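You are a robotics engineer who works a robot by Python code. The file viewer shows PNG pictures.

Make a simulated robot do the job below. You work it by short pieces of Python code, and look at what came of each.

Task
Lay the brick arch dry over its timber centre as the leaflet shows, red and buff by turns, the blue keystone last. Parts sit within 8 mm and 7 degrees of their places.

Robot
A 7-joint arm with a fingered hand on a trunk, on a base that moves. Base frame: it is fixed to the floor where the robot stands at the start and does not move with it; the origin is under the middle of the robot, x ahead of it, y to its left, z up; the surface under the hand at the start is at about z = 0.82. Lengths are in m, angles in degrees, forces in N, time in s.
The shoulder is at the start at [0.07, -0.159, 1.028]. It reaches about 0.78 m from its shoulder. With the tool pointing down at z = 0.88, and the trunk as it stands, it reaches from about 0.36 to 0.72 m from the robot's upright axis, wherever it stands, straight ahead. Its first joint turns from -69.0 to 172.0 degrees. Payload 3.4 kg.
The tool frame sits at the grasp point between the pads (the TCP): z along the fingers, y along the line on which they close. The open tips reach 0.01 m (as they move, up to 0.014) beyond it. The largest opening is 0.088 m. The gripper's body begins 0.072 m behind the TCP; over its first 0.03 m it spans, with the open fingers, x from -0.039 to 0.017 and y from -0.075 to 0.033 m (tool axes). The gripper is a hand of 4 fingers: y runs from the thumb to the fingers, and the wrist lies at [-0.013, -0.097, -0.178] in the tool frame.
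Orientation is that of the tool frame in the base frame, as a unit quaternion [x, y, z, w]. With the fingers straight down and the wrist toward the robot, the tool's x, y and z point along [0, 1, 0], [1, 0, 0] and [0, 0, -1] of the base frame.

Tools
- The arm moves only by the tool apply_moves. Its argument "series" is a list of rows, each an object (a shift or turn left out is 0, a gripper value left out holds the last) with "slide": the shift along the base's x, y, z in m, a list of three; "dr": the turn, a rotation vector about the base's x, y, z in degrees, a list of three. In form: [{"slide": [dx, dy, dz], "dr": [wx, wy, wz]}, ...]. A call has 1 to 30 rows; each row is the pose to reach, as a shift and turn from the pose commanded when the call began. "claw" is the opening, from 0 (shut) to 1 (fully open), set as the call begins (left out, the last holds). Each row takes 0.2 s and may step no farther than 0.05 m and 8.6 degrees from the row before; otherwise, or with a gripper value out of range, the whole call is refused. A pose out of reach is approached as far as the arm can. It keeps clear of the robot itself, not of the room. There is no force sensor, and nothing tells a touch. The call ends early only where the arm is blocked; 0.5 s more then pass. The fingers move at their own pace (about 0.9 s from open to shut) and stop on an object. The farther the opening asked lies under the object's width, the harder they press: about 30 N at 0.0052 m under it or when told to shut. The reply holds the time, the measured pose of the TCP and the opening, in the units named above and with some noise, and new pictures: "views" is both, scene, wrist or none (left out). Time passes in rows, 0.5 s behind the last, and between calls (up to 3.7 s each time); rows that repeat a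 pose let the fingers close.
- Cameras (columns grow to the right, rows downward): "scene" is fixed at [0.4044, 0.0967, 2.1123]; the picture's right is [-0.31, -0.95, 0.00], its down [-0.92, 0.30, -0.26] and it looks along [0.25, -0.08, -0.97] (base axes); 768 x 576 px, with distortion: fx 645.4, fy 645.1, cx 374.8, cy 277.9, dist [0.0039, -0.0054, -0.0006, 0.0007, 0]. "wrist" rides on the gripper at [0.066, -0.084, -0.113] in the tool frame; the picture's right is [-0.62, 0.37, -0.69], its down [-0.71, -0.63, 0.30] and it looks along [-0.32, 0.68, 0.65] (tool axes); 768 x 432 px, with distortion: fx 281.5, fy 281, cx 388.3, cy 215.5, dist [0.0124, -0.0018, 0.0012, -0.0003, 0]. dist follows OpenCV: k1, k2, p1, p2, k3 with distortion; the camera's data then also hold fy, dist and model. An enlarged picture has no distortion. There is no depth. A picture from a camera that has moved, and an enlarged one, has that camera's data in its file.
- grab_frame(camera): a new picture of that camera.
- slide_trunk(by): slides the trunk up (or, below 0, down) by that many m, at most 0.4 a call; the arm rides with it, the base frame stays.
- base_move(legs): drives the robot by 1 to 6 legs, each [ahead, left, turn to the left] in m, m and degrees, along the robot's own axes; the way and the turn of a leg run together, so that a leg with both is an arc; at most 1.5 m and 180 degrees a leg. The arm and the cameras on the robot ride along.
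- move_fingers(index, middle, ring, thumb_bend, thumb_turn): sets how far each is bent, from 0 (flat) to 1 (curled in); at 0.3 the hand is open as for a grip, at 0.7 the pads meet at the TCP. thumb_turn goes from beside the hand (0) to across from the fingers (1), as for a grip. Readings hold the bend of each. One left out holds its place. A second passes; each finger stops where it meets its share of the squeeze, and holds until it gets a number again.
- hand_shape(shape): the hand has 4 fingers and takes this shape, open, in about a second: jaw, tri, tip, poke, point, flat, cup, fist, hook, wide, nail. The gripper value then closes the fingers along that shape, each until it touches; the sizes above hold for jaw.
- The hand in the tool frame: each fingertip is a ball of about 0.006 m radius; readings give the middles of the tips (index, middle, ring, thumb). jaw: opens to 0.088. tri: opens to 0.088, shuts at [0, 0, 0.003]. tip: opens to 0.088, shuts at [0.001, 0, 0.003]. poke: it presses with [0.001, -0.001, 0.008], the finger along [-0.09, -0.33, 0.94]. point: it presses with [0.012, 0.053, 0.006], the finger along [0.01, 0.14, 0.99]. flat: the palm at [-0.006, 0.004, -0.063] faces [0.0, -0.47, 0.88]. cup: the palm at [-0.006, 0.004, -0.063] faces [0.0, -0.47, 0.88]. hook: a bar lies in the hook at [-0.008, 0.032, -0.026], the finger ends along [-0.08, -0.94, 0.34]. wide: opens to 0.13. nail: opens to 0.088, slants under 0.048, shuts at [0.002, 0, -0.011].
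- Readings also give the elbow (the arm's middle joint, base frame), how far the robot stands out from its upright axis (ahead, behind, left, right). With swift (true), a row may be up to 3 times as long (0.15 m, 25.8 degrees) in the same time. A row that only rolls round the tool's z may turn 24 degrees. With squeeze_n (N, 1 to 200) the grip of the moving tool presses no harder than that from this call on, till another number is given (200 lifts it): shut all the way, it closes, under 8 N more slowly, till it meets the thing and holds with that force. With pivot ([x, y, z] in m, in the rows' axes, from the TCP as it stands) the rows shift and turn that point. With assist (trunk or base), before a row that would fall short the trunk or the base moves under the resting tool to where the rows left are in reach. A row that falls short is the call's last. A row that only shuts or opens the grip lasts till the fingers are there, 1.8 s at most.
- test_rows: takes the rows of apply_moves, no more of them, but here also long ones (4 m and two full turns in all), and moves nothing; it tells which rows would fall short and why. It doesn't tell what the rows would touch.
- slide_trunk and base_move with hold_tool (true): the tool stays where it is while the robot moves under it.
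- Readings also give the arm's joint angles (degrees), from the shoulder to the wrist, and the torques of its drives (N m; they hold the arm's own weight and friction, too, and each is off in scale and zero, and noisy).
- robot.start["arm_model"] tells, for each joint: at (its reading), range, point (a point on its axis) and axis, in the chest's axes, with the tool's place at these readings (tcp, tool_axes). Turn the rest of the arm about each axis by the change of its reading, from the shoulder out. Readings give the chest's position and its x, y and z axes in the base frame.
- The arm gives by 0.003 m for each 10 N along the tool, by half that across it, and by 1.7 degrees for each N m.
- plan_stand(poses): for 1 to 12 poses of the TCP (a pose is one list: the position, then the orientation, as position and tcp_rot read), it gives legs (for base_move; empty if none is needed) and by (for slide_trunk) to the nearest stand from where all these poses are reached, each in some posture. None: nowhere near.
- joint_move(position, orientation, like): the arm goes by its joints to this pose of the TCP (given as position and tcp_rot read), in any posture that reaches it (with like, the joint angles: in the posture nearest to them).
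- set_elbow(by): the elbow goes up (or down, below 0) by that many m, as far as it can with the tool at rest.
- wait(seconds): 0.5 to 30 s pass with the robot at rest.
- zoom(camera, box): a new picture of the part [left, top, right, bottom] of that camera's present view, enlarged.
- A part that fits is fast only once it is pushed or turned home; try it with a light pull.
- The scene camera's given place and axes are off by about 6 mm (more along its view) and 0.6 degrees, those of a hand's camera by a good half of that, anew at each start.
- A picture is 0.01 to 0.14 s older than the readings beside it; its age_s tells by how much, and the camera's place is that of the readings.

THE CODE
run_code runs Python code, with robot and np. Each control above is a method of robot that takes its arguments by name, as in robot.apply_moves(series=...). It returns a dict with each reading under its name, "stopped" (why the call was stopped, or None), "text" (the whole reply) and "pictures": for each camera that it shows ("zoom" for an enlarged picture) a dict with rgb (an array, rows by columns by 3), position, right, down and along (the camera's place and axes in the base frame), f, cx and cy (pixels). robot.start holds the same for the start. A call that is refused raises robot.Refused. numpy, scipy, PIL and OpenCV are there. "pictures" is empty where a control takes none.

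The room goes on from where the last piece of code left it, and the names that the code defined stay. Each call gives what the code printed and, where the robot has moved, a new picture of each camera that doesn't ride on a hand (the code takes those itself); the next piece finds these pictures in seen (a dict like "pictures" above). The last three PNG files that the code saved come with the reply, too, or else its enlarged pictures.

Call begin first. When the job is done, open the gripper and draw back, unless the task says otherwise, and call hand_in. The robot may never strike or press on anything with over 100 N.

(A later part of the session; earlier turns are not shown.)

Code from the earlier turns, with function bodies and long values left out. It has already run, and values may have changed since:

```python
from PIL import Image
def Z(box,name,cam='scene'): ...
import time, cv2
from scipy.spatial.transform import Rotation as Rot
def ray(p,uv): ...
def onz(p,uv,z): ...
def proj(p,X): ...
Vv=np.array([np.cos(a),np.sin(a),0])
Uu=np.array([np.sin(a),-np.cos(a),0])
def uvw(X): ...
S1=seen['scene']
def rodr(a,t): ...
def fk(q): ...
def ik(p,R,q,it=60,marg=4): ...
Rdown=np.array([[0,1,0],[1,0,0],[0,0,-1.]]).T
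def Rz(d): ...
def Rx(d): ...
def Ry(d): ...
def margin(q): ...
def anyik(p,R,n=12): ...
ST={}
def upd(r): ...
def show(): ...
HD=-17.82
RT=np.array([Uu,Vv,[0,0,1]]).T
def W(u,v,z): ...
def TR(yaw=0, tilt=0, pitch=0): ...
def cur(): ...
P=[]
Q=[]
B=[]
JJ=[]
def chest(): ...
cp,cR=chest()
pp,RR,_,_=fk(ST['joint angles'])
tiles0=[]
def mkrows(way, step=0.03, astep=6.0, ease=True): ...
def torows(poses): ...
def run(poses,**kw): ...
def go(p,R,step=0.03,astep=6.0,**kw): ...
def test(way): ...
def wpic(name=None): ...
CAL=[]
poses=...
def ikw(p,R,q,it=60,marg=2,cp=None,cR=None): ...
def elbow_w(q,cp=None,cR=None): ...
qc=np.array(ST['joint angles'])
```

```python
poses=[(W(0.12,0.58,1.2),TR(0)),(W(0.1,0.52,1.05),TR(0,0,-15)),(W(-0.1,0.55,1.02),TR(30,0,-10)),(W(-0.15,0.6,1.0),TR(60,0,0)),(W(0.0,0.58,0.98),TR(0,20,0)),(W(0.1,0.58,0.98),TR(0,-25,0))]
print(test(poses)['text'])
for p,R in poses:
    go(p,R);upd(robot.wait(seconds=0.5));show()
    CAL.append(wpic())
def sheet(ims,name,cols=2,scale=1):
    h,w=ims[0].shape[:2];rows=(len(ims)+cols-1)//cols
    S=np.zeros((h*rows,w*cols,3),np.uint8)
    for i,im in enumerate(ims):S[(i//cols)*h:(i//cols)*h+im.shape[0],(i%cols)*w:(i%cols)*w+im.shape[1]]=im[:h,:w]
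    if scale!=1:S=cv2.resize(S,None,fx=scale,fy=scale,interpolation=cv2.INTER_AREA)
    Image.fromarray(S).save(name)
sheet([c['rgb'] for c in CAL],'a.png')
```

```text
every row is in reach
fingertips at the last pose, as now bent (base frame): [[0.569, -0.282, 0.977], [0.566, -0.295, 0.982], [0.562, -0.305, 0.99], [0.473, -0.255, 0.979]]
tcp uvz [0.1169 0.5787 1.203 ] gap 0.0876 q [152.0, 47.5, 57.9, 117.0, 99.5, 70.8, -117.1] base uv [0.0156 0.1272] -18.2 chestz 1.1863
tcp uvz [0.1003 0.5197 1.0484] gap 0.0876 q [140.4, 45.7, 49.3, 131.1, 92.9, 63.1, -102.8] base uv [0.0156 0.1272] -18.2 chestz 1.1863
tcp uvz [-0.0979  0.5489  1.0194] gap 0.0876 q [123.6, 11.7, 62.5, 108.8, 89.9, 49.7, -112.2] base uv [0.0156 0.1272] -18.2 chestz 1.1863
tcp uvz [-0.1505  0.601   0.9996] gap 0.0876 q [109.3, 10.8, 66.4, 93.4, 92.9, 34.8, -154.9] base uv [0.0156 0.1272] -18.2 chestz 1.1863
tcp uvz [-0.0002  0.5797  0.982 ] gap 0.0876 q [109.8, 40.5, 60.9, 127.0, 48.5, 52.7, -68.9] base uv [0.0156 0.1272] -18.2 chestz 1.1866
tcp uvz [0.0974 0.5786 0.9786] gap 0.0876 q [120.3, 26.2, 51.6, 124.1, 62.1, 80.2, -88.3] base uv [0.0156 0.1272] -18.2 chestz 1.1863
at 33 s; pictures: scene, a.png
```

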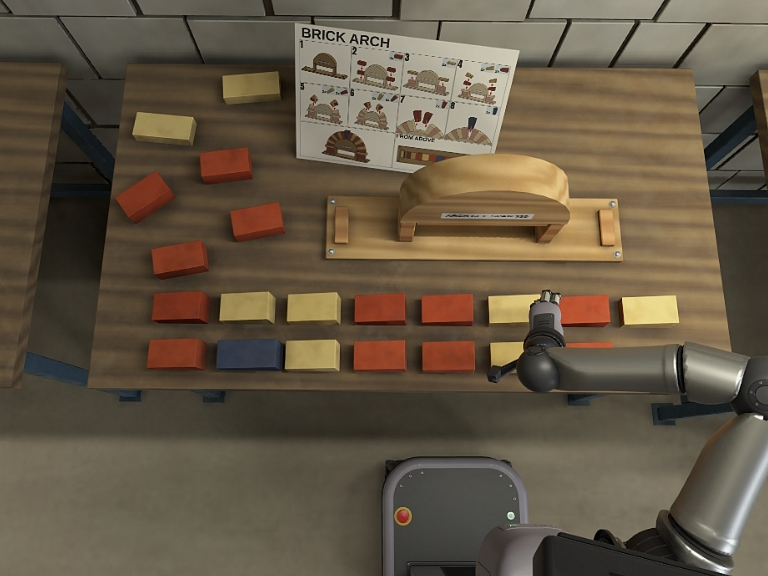

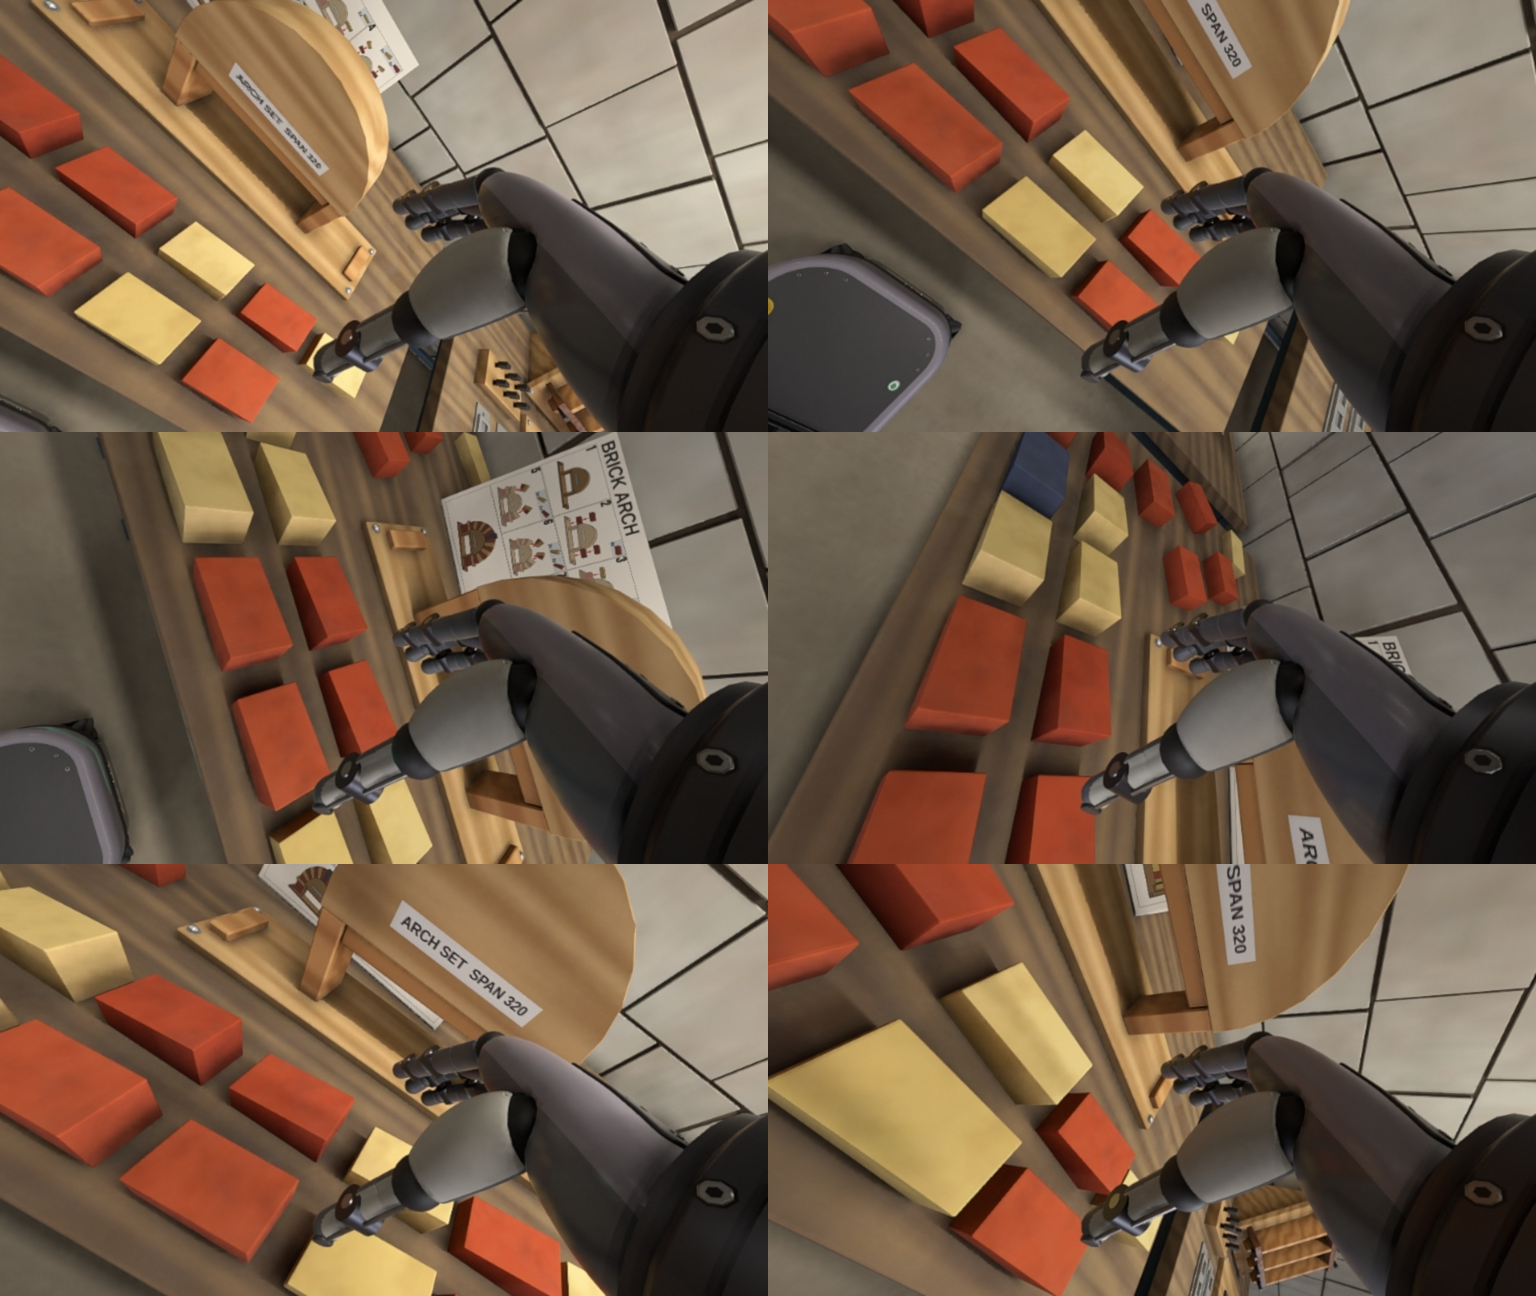

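```python
poses=[(W(0.0,0.58,1.0),TR(0)),(W(-0.05,0.6,1.0),TR(-45,0,0)),(W(-0.05,0.62,1.0),TR(-90,0,0)),(W(0.0,0.6,1.0),TR(-135,0,0)),(W(0.05,0.58,1.0),TR(-175,0,0))]
print(test(poses)['text'])
for p,R in poses:
    go(p,R);upd(robot.wait(seconds=0.5));show();print('  err',(cur()[0]-p),np.degrees(Rot.from_matrix(cur()[1]@R.T).as_rotvec()))
    CAL.append(wpic())
sheet([c['rgb'] for c in CAL[6:]],'a.png',3,0.6)
```

```text
every row is in reach
fingertips at the last pose, as now bent (base frame): [[0.489, -0.221, 0.998], [0.491, -0.208, 0.997], [0.495, -0.194, 1.0], [0.587, -0.239, 0.998]]
tcp uvz [0.0012 0.5821 0.9991] gap 0.0876 q [117.0, 26.9, 61.9, 121.6, 63.8, 68.0, -78.1] base uv [0.0156 0.1272] -18.2 chestz 1.1863
  err [ 0.0016 -0.0018 -0.0009] [ 0.      0.     -0.1589]
tcp uvz [-0.0497  0.5981  0.9995] gap 0.0876 q [110.9, 2.6, 67.5, 94.5, 82.7, 92.8, -47.0] base uv [0.0156 0.1272] -18.2 chestz 1.1868
  err [-0.0019  0.0003 -0.0005] [0.2228 0.0539 0.0031]
tcp uvz [-0.0509  0.6204  1.0017] gap 0.0876 q [104.4, -10.3, 66.2, 61.0, 100.1, 108.7, -26.4] base uv [0.0156 0.1272] -18.2 chestz 1.1862
  err [0.0006 0.0007 0.0017] [-0.191   0.262   0.3277]
tcp uvz [0.0017 0.6011 0.9996] gap 0.0876 q [108.2, -4.3, 55.7, 58.8, 129.8, 108.4, 6.7] base uv [0.0156 0.1272] -18.2 chestz 1.1831
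  err [ 0.0005 -0.002  -0.0004] [ 0.0381 -0.1575 -0.5226]
tcp uvz [0.0489 0.5806 1.0004] gap 0.0876 q [110.4, 12.2, 54.3, 70.5, 144.5, 98.9, 38.1] base uv [0.0156 0.1272] -18.2 chestz 1.1834
  err [0.0009 0.0009 0.0004] [0.1076 0.2325 0.3186]
at 47 s; pictures: scene, a.png
```

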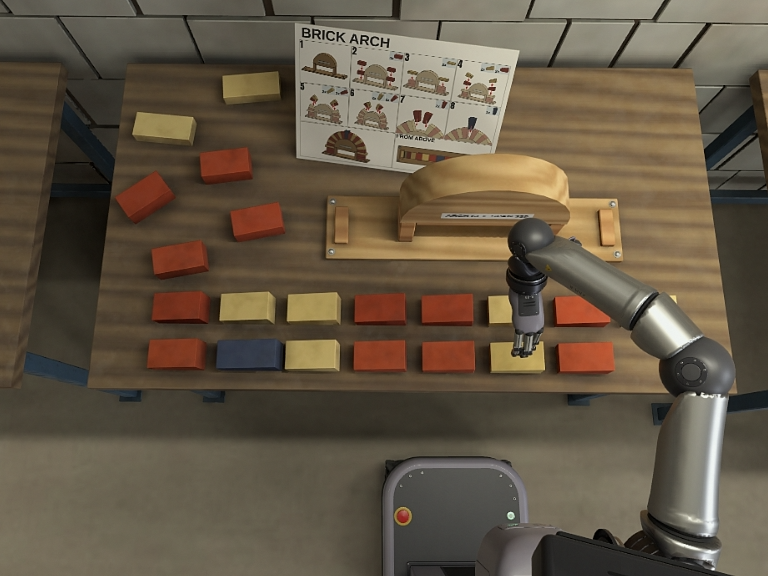

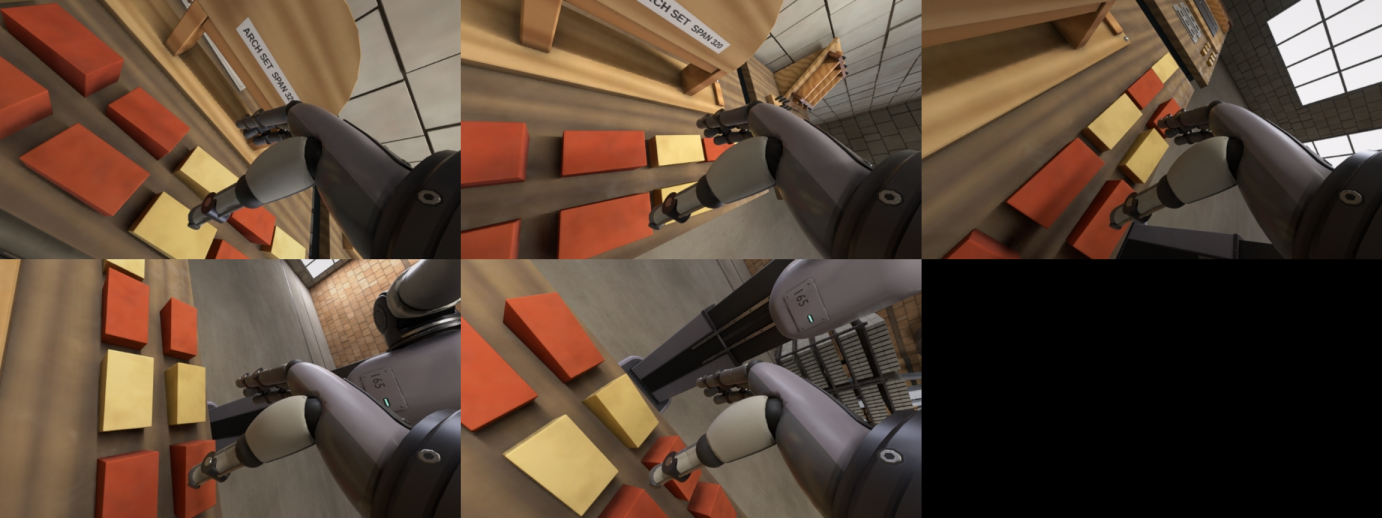

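```python
from scipy.optimize import least_squares
from scipy.ndimage import map_coordinates
# ---- camera in table frame
def camT(p):
    c=dict(p);M=np.array([p['right'],p['down'],p['along']]).T
    c['R']=RT.T@Rot.from_matrix(M).as_matrix();c['t']=RT.T@np.array(p['position']);return c
def prj(c,X,R=None,t=None):
    R=c['R'] if R is None else R;t=c['t'] if t is None else t
    q=(np.atleast_2d(X)-t)@R
    z=np.maximum(q[:,2],1e-3);x=q[:,0]/z;y=q[:,1]/z
    if c.get('dist') is not None:
        k1,k2,p1,p2,k3=c['dist'];r2=np.minimum(x*x+y*y,4);rad=1+k1*r2+k2*r2**2+k3*r2**3
        x,y=x*rad+2*p1*x*y+p2*(r2+2*x*x),y*rad+p1*(r2+2*y*y)+2*p2*x*y
    return np.c_[x*c['f']+c['cx'],y*c.get('fy',c['f'])+c['cy']]
def rayT(c,uv):
    uv=np.atleast_2d(np.array(uv,float))
    if c.get('dist') is not None:
        K=np.array([[c['f'],0,c['cx']],[0,c.get('fy',c['f']),c['cy']],[0,0,1]])
        n=cv2.undistortPoints(uv.reshape(-1,1,2),K,np.array(c['dist'],float)).reshape(-1,2)
    else:n=(uv-[c['cx'],c['cy']])/c['f']
    return np.c_[n,np.ones(len(n))]@c['R'].T
def hit(c,uv,val,ax=2):
    d=rayT(c,uv);return c['t']+d*((val-c['t'][ax])/d[:,ax])[:,None]
# ---- hexahedra: x length, y depth, z thickness
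def hexa(L,D,h0,h1):
    return np.array([[sx*L/2,sy*D/2,sz*(h0 if sx<0 else h1)] for sx in(-1,1) for sy in(-1,1) for sz in(-1,1)])
FACES=[(0,1,3,2),(4,6,7,5),(0,4,5,1),(2,3,7,6),(0,2,6,4),(1,5,7,3)]
EDG={}
for fi,f in enumerate(FACES):
    for k in range(4):EDG.setdefault(tuple(sorted((f[k],f[(k+1)%4]))),[]).append(fi)
def planes(V):
    c=V.mean(0);N=[];Dd=[]
    for f in FACES:
        n=np.cross(V[f[2]]-V[f[0]],V[f[3]]-V[f[1]]);n/=np.linalg.norm(n)
        if n@(V[f[0]]-c)<0:n=-n
        N.append(n);Dd.append(n@V[f[0]])
    return np.array(N),np.array(Dd)
def occluded(o,X,PL,shr=0.0008):
    d=X-o;occ=np.zeros(len(X),bool)
    for N,Dd in PL:
        den=d@N.T;num=(Dd-shr-N@o)[None,:]
        with np.errstate(divide='ignore',invalid='ignore'):tt=num/den
        tin=np.where(den<0,tt,-np.inf).max(1);tout=np.where(den>0,tt,np.inf).min(1)
        occ|=(tin<tout)&(tin<0.999)&(tout>0)
    return occ
def samples(c,V,PL,sp=6,mask=None,skip=()):
    N,Dd=planes(V);vis=(N@c['t']-Dd)/np.linalg.norm(c['t']-V.mean(0))
    out=[]
    h,w=c['rgb'].shape[:2]
    for (a,b),fs in EDG.items():
        if max(vis[fs[0]],vis[fs[1]])<0.0 or (a,b) in skip:continue
        if min(((V[[a,b]]-c['t'])@c['R'])[:,2])<0.02:continue
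        pa,pb=prj(c,V[[a,b]]);n=int(min(np.linalg.norm(pa-pb)/sp,30))
        if n<2:continue
        s=np.linspace(0.12,0.88,n);X=V[a]+s[:,None]*(V[b]-V[a]);uv=prj(c,X)
        ok=(uv[:,0]>6)&(uv[:,0]<w-7)&(uv[:,1]>6)&(uv[:,1]<h-7)
        if not ok.any():continue
        ok&=~occluded(c['t'],X,PL)
        if mask is not None:
            ui=np.clip(uv.round().astype(int),0,[w-1,h-1]);ok&=~mask[ui[:,1],ui[:,0]]
        tg=prj(c,X+1e-4*(V[b]-V[a]))-uv;tg/=np.linalg.norm(tg,axis=1)[:,None]
        sil=min(vis[fs[0]],vis[fs[1]])<0
        for k in np.where(ok)[0]:out.append((a,b,s[k],*uv[k],-tg[k,1],tg[k,0],sil))
    return np.array(out).reshape(-1,8)
def lab(c):
    if 'lab' not in c:
        L=cv2.cvtColor(c['rgb'].astype(np.float32)/255,cv2.COLOR_RGB2Lab);L[...,1:]*=1.5
        c['lab']=cv2.GaussianBlur(L,(0,0),0.8)
    return c['lab']
def search(c,S,win,thr=1.0):
    L=lab(c);o=np.arange(-win-1,win+1.01,0.5)
    nx,ny=S[:,5:6],S[:,6:7];prof=0
    for tt in(-2,-1,0,1,2):
        X=S[:,3:4]+o*nx+tt*ny;Y=S[:,4:5]+o*ny-tt*nx
        prof=prof+np.stack([map_coordinates(L[...,k],[Y,X],order=1,mode='nearest') for k in range(3)],-1)/5
    g=np.linalg.norm(prof[:,2:]-prof[:,:-2],axis=2);oo=o[1:-1]
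    gs=g*np.exp(-0.5*(oo/(win*0.9))**2)
    pk=np.zeros_like(g,bool);pk[:,1:-1]=(g[:,1:-1]>=g[:,:-2])&(g[:,1:-1]>=g[:,2:])
    k=np.clip(np.argmax(gs*pk,1),1,g.shape[1]-2);i=np.arange(len(S))
    a,b,cc=g[i,k-1],g[i,k],g[i,k+1];den=a-2*b+cc
    off=oo[k]+0.5*np.where(den<-1e-6,0.5*(a-cc)/np.minimum(den,-1e-6),0)
    ok=(b>thr)&pk[i,k]
    return S[:,3:5]+off[:,None]*S[:,5:7],ok,b
def draw(c,Vs,name=None,PL=None,sc=1,col=(0,255,0)):
    im=np.ascontiguousarray(c['rgb']).copy()
    if sc!=1:im=cv2.resize(im,None,fx=sc,fy=sc,interpolation=cv2.INTER_CUBIC)
    if PL is None:PL=[planes(V) for V in Vs]
    for V in Vs:
        for (a,b) in EDG:
            X=V[a]+np.linspace(0,1,25)[:,None]*(V[b]-V[a])
            if (((X-c['t'])@c['R'])[:,2]<0.02).any():continue
            uv=(prj(c,X)+0.5)*sc-0.5;oc=occluded(c['t'],X,PL)
            for k in range(24):
                if not(oc[k] or oc[k+1]) and np.abs(uv[k:k+2]).max()<5000:
                    cv2.line(im,tuple((uv[k]*16).astype(int)),tuple((uv[k+1]*16).astype(int)),col,1,cv2.LINE_AA,4)
    if name:Image.fromarray(im).save(name)
    return im
T6=np.tan(np.radians(6))
DIM={'W':[0.10,0.06,0.0168],'K':[0.12,0.06,0.0168],'P':[0.10,0.06,0.024],'I':[0.12,0.06,0.013]}
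def shape(k,DIM_=None):
    L,D,h=(DIM_ or DIM)[k];return hexa(L,D,h,h+(L*T6 if k in 'WK' else 0))
def lying(k,u,v,yaw,zt,DIM_=None):
    L,D,h=(DIM_ or DIM)[k]
    if k in 'WK':return np.array([u,v,zt+(h+L/2*T6)*np.cos(np.radians(6))]),Rz(yaw)@Ry(-6)
    return np.array([u,v,zt+h]),Rz(yaw)
def verts(k,pose,DIM_=None):return shape(k,DIM_)@pose[1].T+pose[0]
c1=camT(S1)
init=[('b0','W','r',179,305),('b1','W','y',246,306),('b2','W','y',313,306),('b3','W','r',380,307),('b4','W','r',447,308),('b5','W','y',515,308),('b6','W','r',583,309),('b7','W','y',650,309),
('f0','W','r',175,353),('key','K','b',248,353),('f2','W','y',312,354),('f3','W','r',379,355),('f4','W','r',448,355),('f5','W','y',517,356),('f6','W','r',586,357),
('p0','P','r',178,257),('p1','P','r',256,219),('p2','P','r',142,194),('p3','P','r',224,163),('i0','I','y',162,127),('i1','I','y',250,85)]
yw={'p0':10,'p1':10,'p2':33,'p3':6,'i0':-4,'i1':5}
BR={}
for n,k,col,x,y in init:
    X=hit(c1,[x,y],0.82+(0.026 if k=='I' else 0.046))[0];BR[n]=dict(k=k,col=col,u=X[0]+(0.002 if k in 'WK' else 0),v=X[1],yaw=yw.get(n,0))
ZT=0.82
def allV():return [verts(b['k'],lying(b['k'],b['u'],b['v'],b['yaw'],ZT)) for b in BR.values()]
TL=[camT(t) for t in tiles0]
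sheet([draw(TL[i],allV()) for i in(0,1,2,6)],'a.png')
sheet([draw(camT(CAL[i]),allV()) for i in(0,2,4,9)],'b.png')
```

```text
at 47 s; pictures: a.png, b.png
```

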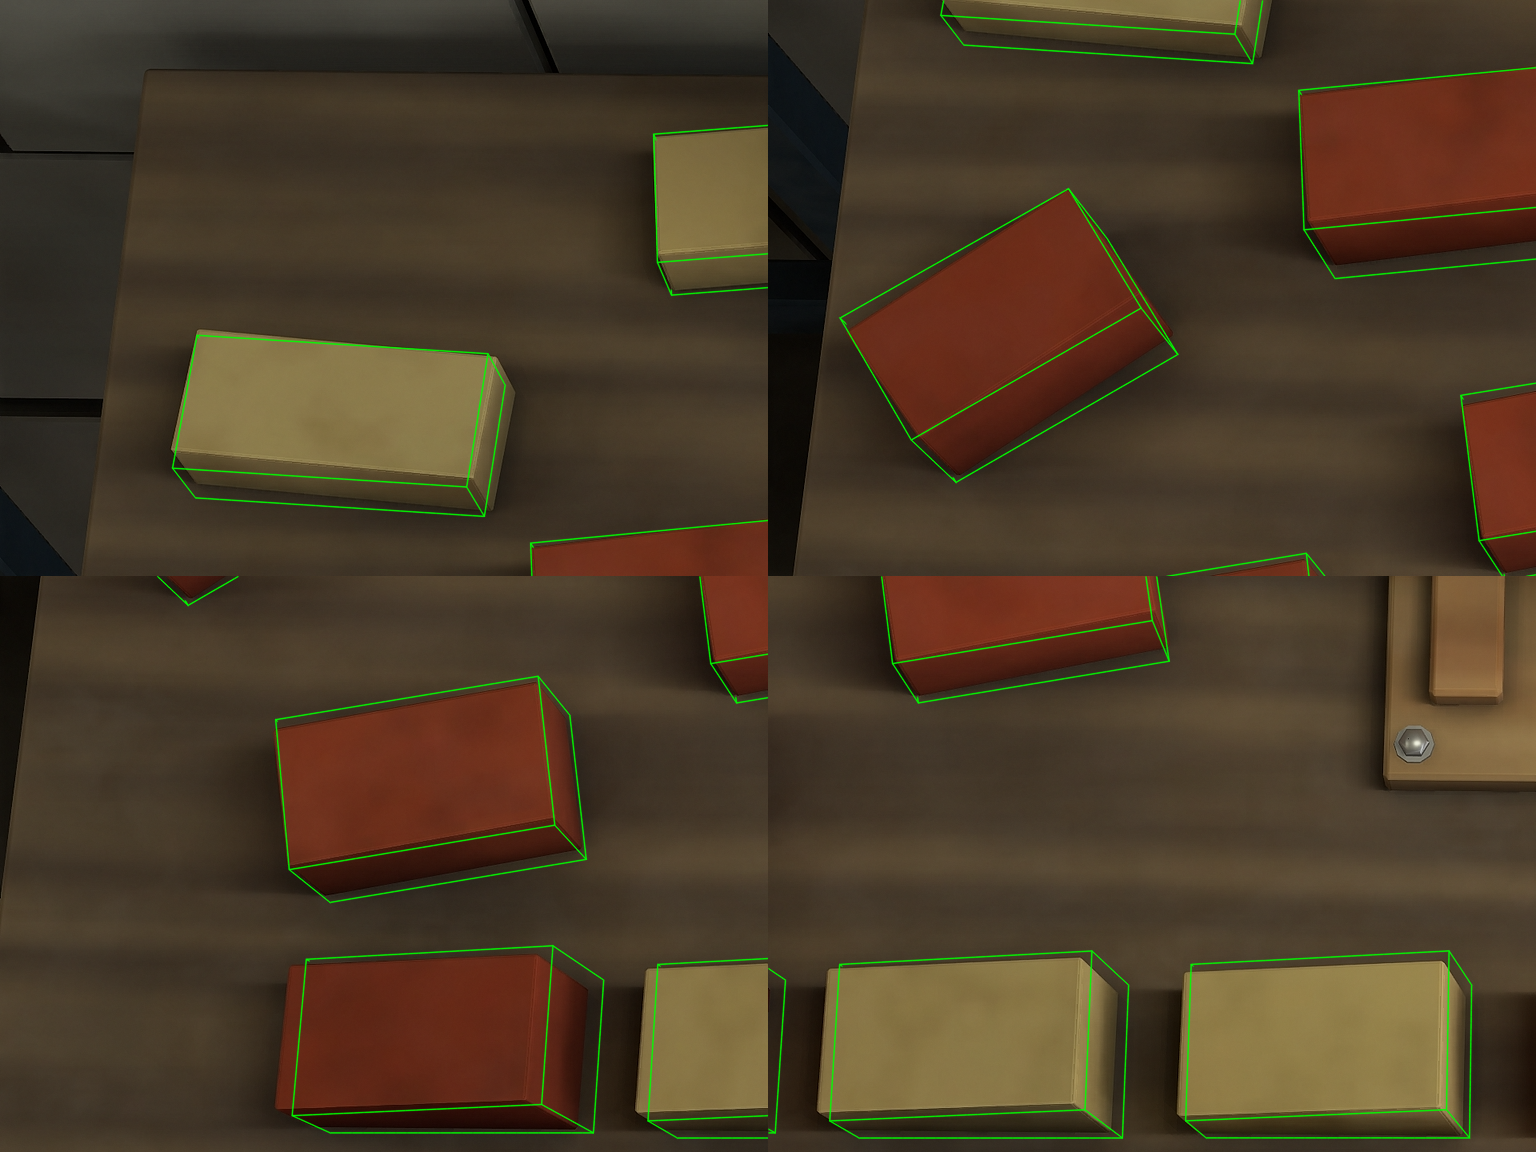

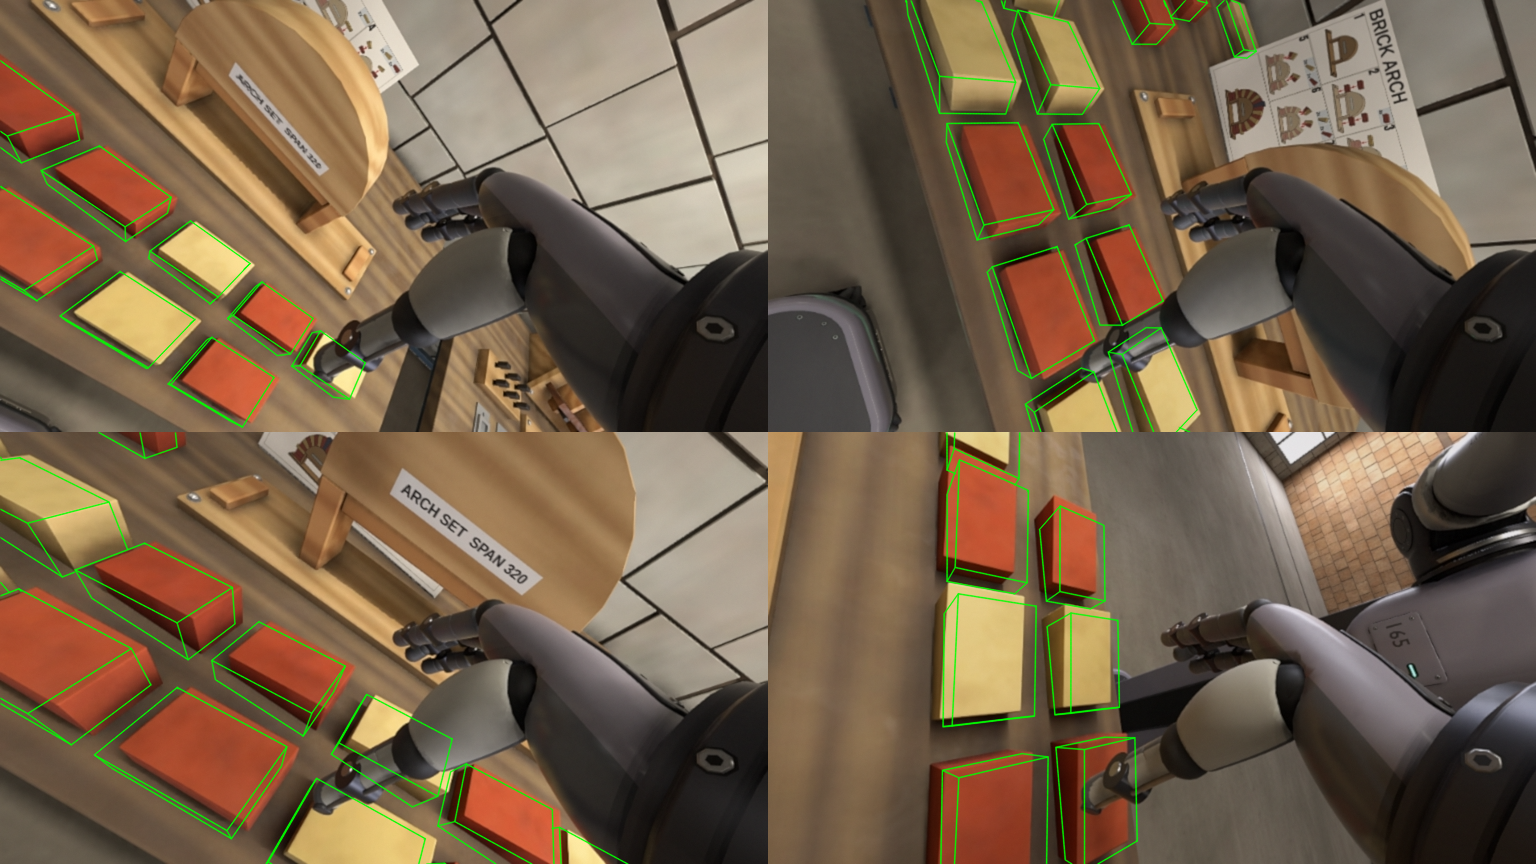

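```python
HM=np.zeros((432,768),np.uint8)
cv2.fillPoly(HM,[np.array([(385,195),(430,172),(485,160),(560,180),(680,255),(768,235),(768,432),(590,432),(520,315),(440,350),(385,375),(315,392),(305,355),(340,312),(392,290),(420,255),(412,235),(390,220)])],1);HM=HM>0
names=list(BR)
WV=[camT(c) for c in CAL]
SC=np.zeros(6);WC=np.zeros(6)  # corrections in camera axes: translation, rotvec
def corr(c,x):return c['R']@Rot.from_rotvec(x[3:]).as_matrix(),c['t']+c['R']@x[:3]
def fixed(c,x):
    d=dict(c);d['R'],d['t']=corr(c,x);return d
def pack():
    return np.r_[SC,WC,ZT,np.ravel([DIM[k] for k in 'WKPI']),np.ravel([[BR[n]['u'],BR[n]['v'],BR[n]['yaw']/100] for n in names])]
def unpackV(x):
    D_={k:x[13+3*i:16+3*i] for i,k in enumerate('WKPI')};b=x[25:].reshape(-1,3)
    return np.array([verts(BR[n]['k'],lying(BR[n]['k'],b[i,0],b[i,1],b[i,2]*100,x[12],D_),D_) for i,n in enumerate(names)])
def store(x):
    global SC,WC,ZT
    SC=x[:6].copy();WC=x[6:12].copy();ZT=x[12]
    for i,k in enumerate('WKPI'):DIM[k]=list(x[13+3*i:16+3*i])
    for i,n in enumerate(names):BR[n]['u'],BR[n]['v'],BR[n]['yaw']=x[25+3*i],x[26+3*i],x[27+3*i]*100
def bafit(views,free,wins):
    for win in wins:
        x=pack();Vs=unpackV(x);PL=[planes(V) for V in Vs];obs=[]
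        for c,isw in views:
            lab(c);cf=fixed(c,WC if isw else SC);rows=[]
            for i,V in enumerate(Vs):
                if isw and BR[names[i]]['k'] in 'PI' and win>4: continue
                S=samples(cf,V,PL,8 if isw else 14,HM if isw else None)
                if len(S):
                    m,ok,g=search(cf,S,win if isw else win*1.3)
                    rows.append(np.c_[np.full(len(S),i),S,m][ok])
            if rows:obs.append((c,isw,np.vstack(rows)))
        def res(y,per=False):
            xx=x.copy();xx[free]=y;Vs=unpackV(xx);out=[]
            for c,isw,O in obs:
                i,a,b=O[:,0].astype(int),O[:,1].astype(int),O[:,2].astype(int)
                X=Vs[i,a]+O[:,3:4]*(Vs[i,b]-Vs[i,a]);R,t=corr(c,xx[6:12] if isw else xx[:6])
                out.append(((prj(c,X,R,t)-O[:,9:11])*O[:,6:8]).sum(1)*(1 if isw else 0.6))
            if per:return out
            return np.r_[np.concatenate(out),xx[:3]/0.006,xx[3:6]/0.01,xx[6:9]/0.003,xx[9:12]/0.006]
        s=least_squares(res,x[free],loss='cauchy',f_scale=max(0.7,win/5),max_nfev=8,x_scale=0.001)
        xx=x.copy();xx[free]=s.x;store(xx)
        print(win,len(s.fun),np.median(np.abs(s.fun)).round(2),[float(np.median(np.abs(o)).round(1)) for o,(c,w,_) in zip(res(s.x,True),obs) if w])
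for k in DIM:DIM[k][1]=0.055
for n in names:
    if BR[n]['k'] in 'WK':BR[n]['u']-=0.002
t=time.time()
bafit([(c,False) for c in TL],np.arange(13,25+3*21),[14,10,6,4])
print(DIM,time.time()-t)
sheet([draw(TL[i],allV()) for i in(0,1,2,6,15,18)],'a.png',3,0.66)
```

```text
14 3007 0.38 []
10 3019 0.31 []
6 3008 0.25 []
4 2998 0.1 []
{'W': [np.float64(0.10035038107927403), np.float64(0.05512310985557361), np.float64(0.017097543227483285)], 'K': [np.float64(0.12011280632216556), np.float64(0.05530376148999542), np.float64(0.01731684617634381)], 'P': [np.float64(0.10109843351195266), np.float64(0.05506006364580782), np.float64(0.021434258245182348)], 'I': [np.float64(0.12388410497903425), np.float64(0.05479731881112674), np.float64(0.01436499409706375)]} 10.132365942001343
at 47 s; pictures: a.png
```

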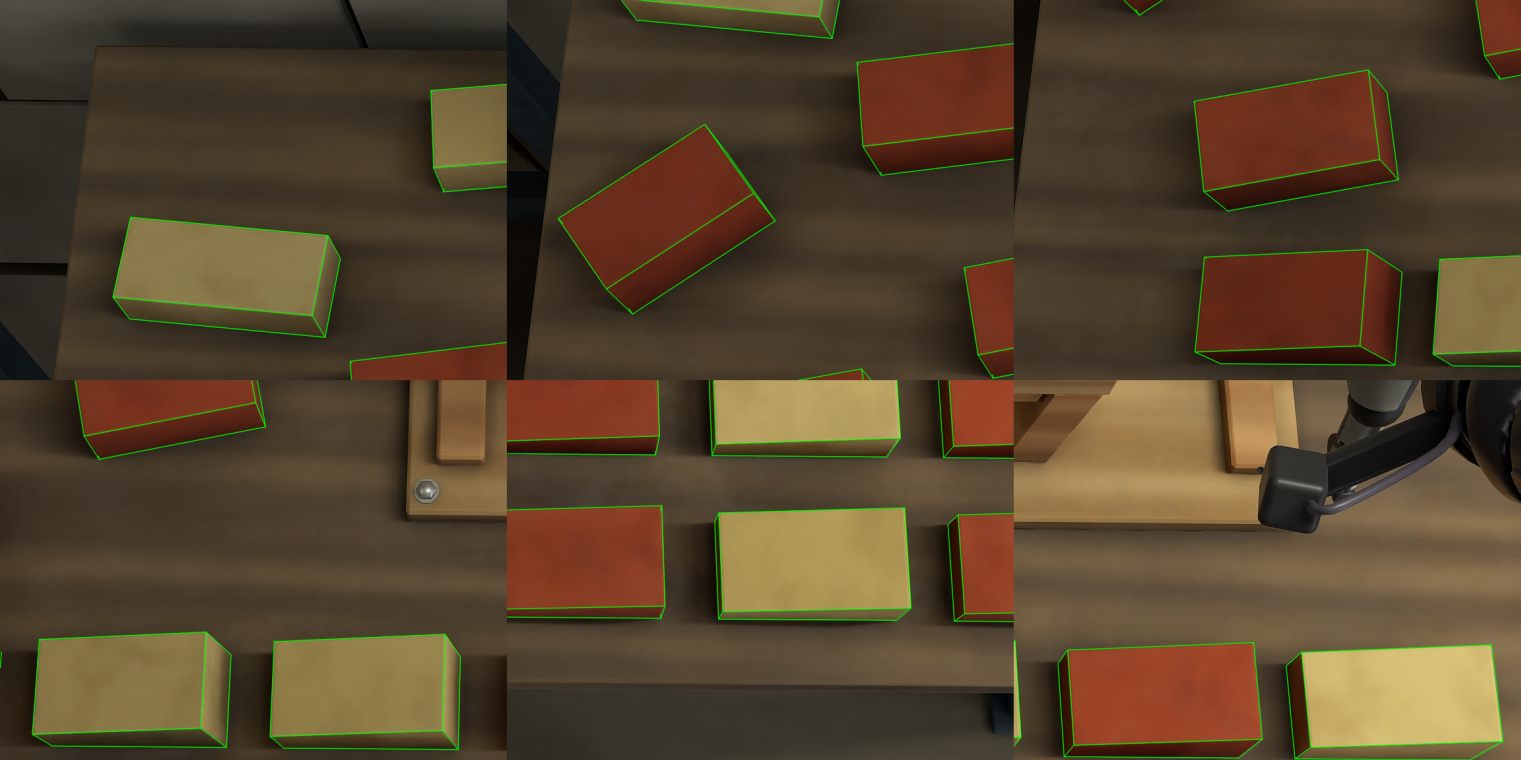

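```python
sh=np.array([0.008,0.008,0])
for n in names:BR[n]['u']+=sh[0];BR[n]['v']+=sh[1]
SC[:3]=TL[0]['R'].T@sh
t=time.time()
bafit([(c,False) for c in TL]+[(c,True) for c in WV],np.arange(0,25+3*21),[12,10,6,4,3,2])
print({k:np.round(v,4) for k,v in DIM.items()},ZT,SC,WC,time.time()-t)
for n in names:print(n,np.round([BR[n]['u'],BR[n]['v'],BR[n]['yaw']],4))
sheet([draw(fixed(WV[i],WC),allV()) for i in(0,2,4,9)],'b.png')
```

```text
12 7045 0.31 [1.0, 0.6, 0.7, 0.4, 0.3, 0.3, 0.8, 0.5, 0.4, 1.2, 0.2]
10 7024 0.27 [0.7, 0.7, 0.6, 0.2, 0.4, 0.2, 0.8, 0.5, 0.5, 1.2, 0.3]
6 7010 0.25 [0.7, 0.7, 0.6, 0.2, 0.3, 0.2, 0.8, 0.4, 0.5, 1.0, 0.3]
4 7171 0.23 [0.9, 0.6, 0.6, 0.2, 0.3, 0.2, 0.8, 0.3, 0.5, 1.0, 0.2]
3 7138 0.22 [1.0, 0.6, 0.6, 0.2, 0.3, 0.2, 0.7, 0.3, 0.4, 0.9, 0.2]
2 6997 0.21 [1.0, 0.6, 0.6, 0.2, 0.3, 0.2, 0.7, 0.2, 0.4, 0.9, 0.2]
{'W': array([0.1011, 0.0556, 0.0164]), 'K': array([0.1209, 0.0556, 0.0169]), 'P': array([0.1018, 0.0556, 0.0213]), 'I': array([0.125 , 0.0555, 0.0143])} 0.819035315077598 [ 0.0033  0.001  -0.0053  0.0076  0.0022  0.0042] [-0.0029  0.0001  0.0029 -0.0045  0.005  -0.0024] 35.7149498462677
b0 [-0.604   0.6474 -0.7617]
b1 [-0.4688  0.6455 -0.7813]
b2 [-0.3337  0.6437 -0.7557]
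b3 [-0.1984  0.6419 -0.968 ]
b4 [-0.0637  0.64   -0.7724]
b5 [ 0.0709  0.6381 -0.8287]
b6 [ 0.2054  0.6363 -0.6876]
b7 [ 0.3398  0.6345 -0.8301]
f0 [-0.605   0.5523 -0.7371]
key [-0.4597  0.5503 -0.807 ]
f2 [-0.3349  0.5487 -0.7806]
f3 [-0.2     0.5469 -0.6797]
f4 [-0.0649  0.5451 -0.8095]
f5 [ 0.0697  0.5433 -0.7354]
f6 [ 0.204   0.5415 -0.77  ]
p0 [-0.6114  0.7491 10.6124]
p1 [-0.4549  0.8315 11.5129]
p2 [-0.6958  0.8888 36.6899]
p3 [-0.5285  0.961   7.3888]
i0 [-0.6714  1.0542 -6.0809]
i1 [-0.4837  1.1556  5.1163]
at 47 s; pictures: b.png
```

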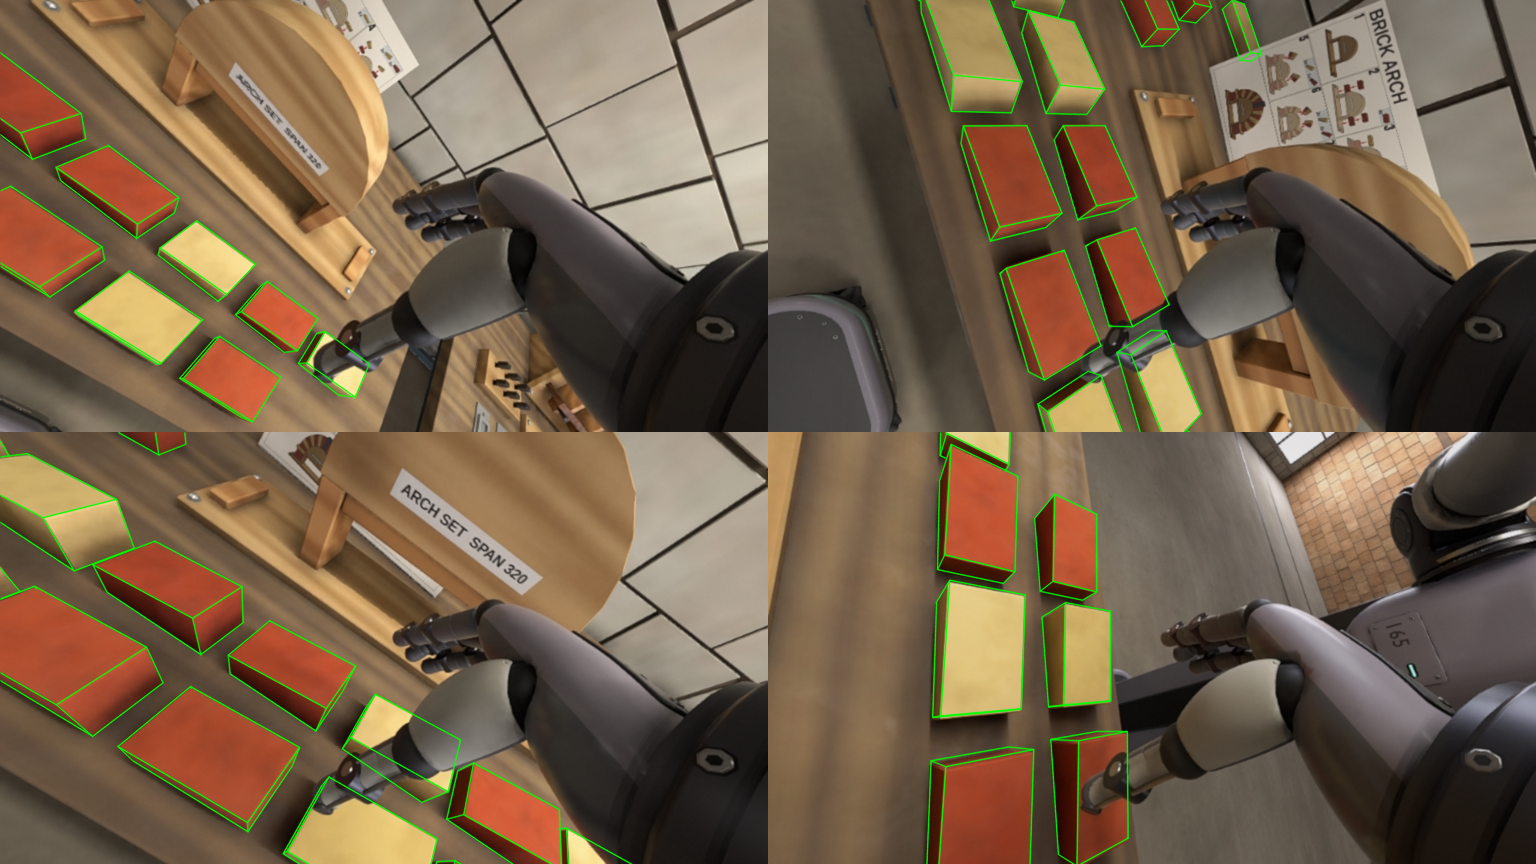

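```python
RT_old=RT.copy()
HD=-18.6;a=np.radians(HD)
Vv=np.array([np.cos(a),np.sin(a),0]);Uu=np.array([np.sin(a),-np.cos(a),0]);RT=np.array([Uu,Vv,[0,0,1]]).T
for n in names:
    X=RT.T@RT_old@[BR[n]['u'],BR[n]['v'],0];BR[n]['u'],BR[n]['v']=X[:2];BR[n]['yaw']+=0.78
    print(n,np.round([BR[n]['u'],BR[n]['v'],BR[n]['yaw']],4))
def scam(p):return fixed(camT(p),SC)
def wcam(p):return fixed(camT(p),WC)
poses=[(W(0.0,0.58,1.0),TR(-135)),(W(-0.05,0.58,1.0),TR(-90,0,0)),(W(0.0,0.58,1.0),TR(0)),(W(0.1,0.55,1.05),TR(20,0,15))]
print(test(poses)['text'])
run(mkrows(poses));show()
C2=[wpic()]
go(W(0.3,0.55,1.05),TR(45,0,15));upd(robot.wait(seconds=0.5));show();C2.append(wpic())
sheet([c['rgb'] for c in C2],'a.png')
```

```text
b0 [-0.6127  0.6391  0.0183]
b1 [-0.4775  0.6391 -0.0013]
b2 [-0.3424  0.6391  0.0243]
b3 [-0.2071  0.6391 -0.188 ]
b4 [-0.0724  0.6391  0.0076]
b5 [ 0.0622  0.639  -0.0487]
b6 [0.1967 0.639  0.0924]
b7 [ 0.3311  0.639  -0.0501]
f0 [-0.6125  0.5441  0.0429]
key [-0.4671  0.544  -0.027 ]
f2 [-0.3423  0.5441 -0.0006]
f3 [-0.2074  0.5441  0.1003]
f4 [-0.0723  0.5442 -0.0295]
f5 [0.0623 0.5442 0.0446]
f6 [0.1966 0.5442 0.01  ]
p0 [-0.6216  0.7407 11.3924]
p1 [-0.4661  0.8253 12.2929]
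p2 [-0.7079  0.8792 37.4699]
p3 [-0.5415  0.9537  8.1688]
i0 [-0.6857  1.045  -5.3009]
i1 [-0.4994  1.1489  5.8963]
would fall short: row 4 (row 4: joint 4 at its end (1 is at the shoulder); short by 0.003 m and 6.0 degrees; the last pose is in reach with the trunk moved by -0.05 m; with assist the robot looks for a place from which the rows are in reach)
fingertips at the last pose, as now bent (base frame): [[0.537, -0.265, 1.06], [0.538, -0.279, 1.059], [0.538, -0.293, 1.062], [0.441, -0.272, 1.035]]
time: 56.8
position: [0.4979, -0.264, 1.0427]
tcp_rot: [0.702, 0.702, 0.086, 0.083]
finger_gap: 0.0876
shape: jaw
bend: [0.3, 0.3, 0.3, 0.3, 0.97]
fingertips: [[0.0047, 0.049, 0.003], [-0.0089, 0.05, 0.0033], [-0.0232, 0.0498, 0.0003], [-0.0001, -0.0501, 0.0009]]
joint angles: [143.5, 56.1, 36.2, 143.7, 44.3, 46.9, -91.8]
joint torques: [6.95, -2.57, 3.72, -1.7, -0.25, -0.14, 0.04]
elbow: [0.1798, -0.4746, 1.3087]
out of reach, approached as far as the arm can: row 18 (row 18: joint 4 at its end (1 is at the shoulder); short by 0.011 m and 2.0 degrees)
joints allow a turn about the tool's z of: [0.0, -230.0]
trunk travel left (down, up): [-0.809, 0.031]
robot x, y, heading: [0.1163, -0.0538, -18.2]
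stands out: [0.489, 0.252, 0.259, 0.454]
chest position: [0.1179, -0.0549, 1.1855]
chest axes: [[0.9504, -0.311, -0.0005], [0.311, 0.9504, 0.0009], [0.0002, -0.001, 1.0]]
Traceback (most recent call last):
  File "code17", line 11, in <module>
    run(mkrows(poses));show()
    ~~~^^^^^^^^^^^^^^^
  File "code10", line 25, in run
    if e>0.008: print(r['text']);raise RuntimeError('off by %.3f'%e)
                                 ^^^^^^^^^^^^^^^^^^^^^^^^^^^^^^^^^^^
RuntimeError: off by 0.013
at 57 s; pictures: scene
```

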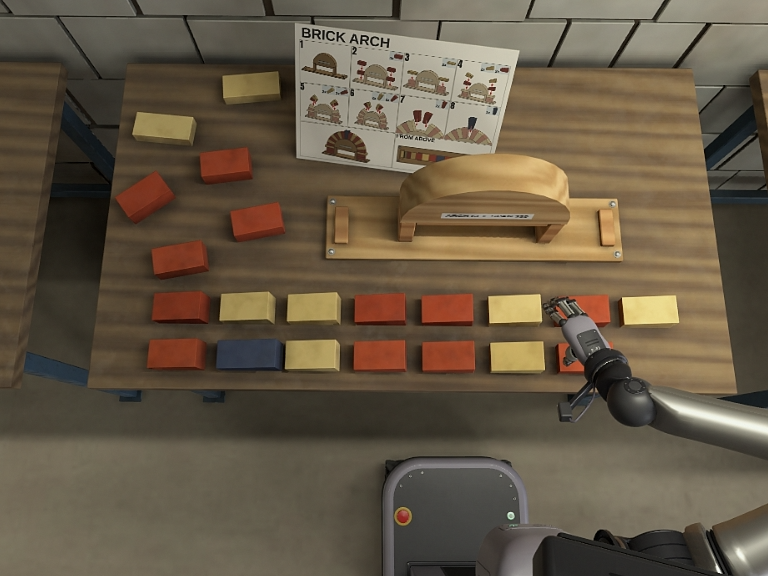

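```python
upd(robot.wait(seconds=0.5))
C2=[wpic()]
def szoom(box):return scam(robot.zoom(camera='scene',box=[int(b) for b in box])['pictures']['zoom'])
def wzoom(box):return wcam(robot.zoom(camera='wrist',box=[int(b) for b in box])['pictures']['zoom'])
CT=[szoom([315,160,459,268]),szoom([410,140,554,248]),szoom([495,160,639,268])]
Image.fromarray(CT[0]['rgb']).save('a.png');Image.fromarray(CT[2]['rgb']).save('b.png')
Image.fromarray(cv2.resize(C2[0]['rgb'],None,fx=2,fy=2,interpolation=cv2.INTER_CUBIC)).save('c.png')
```

```text
at 57 s; pictures: scene, a.png, b.png, c.png
```

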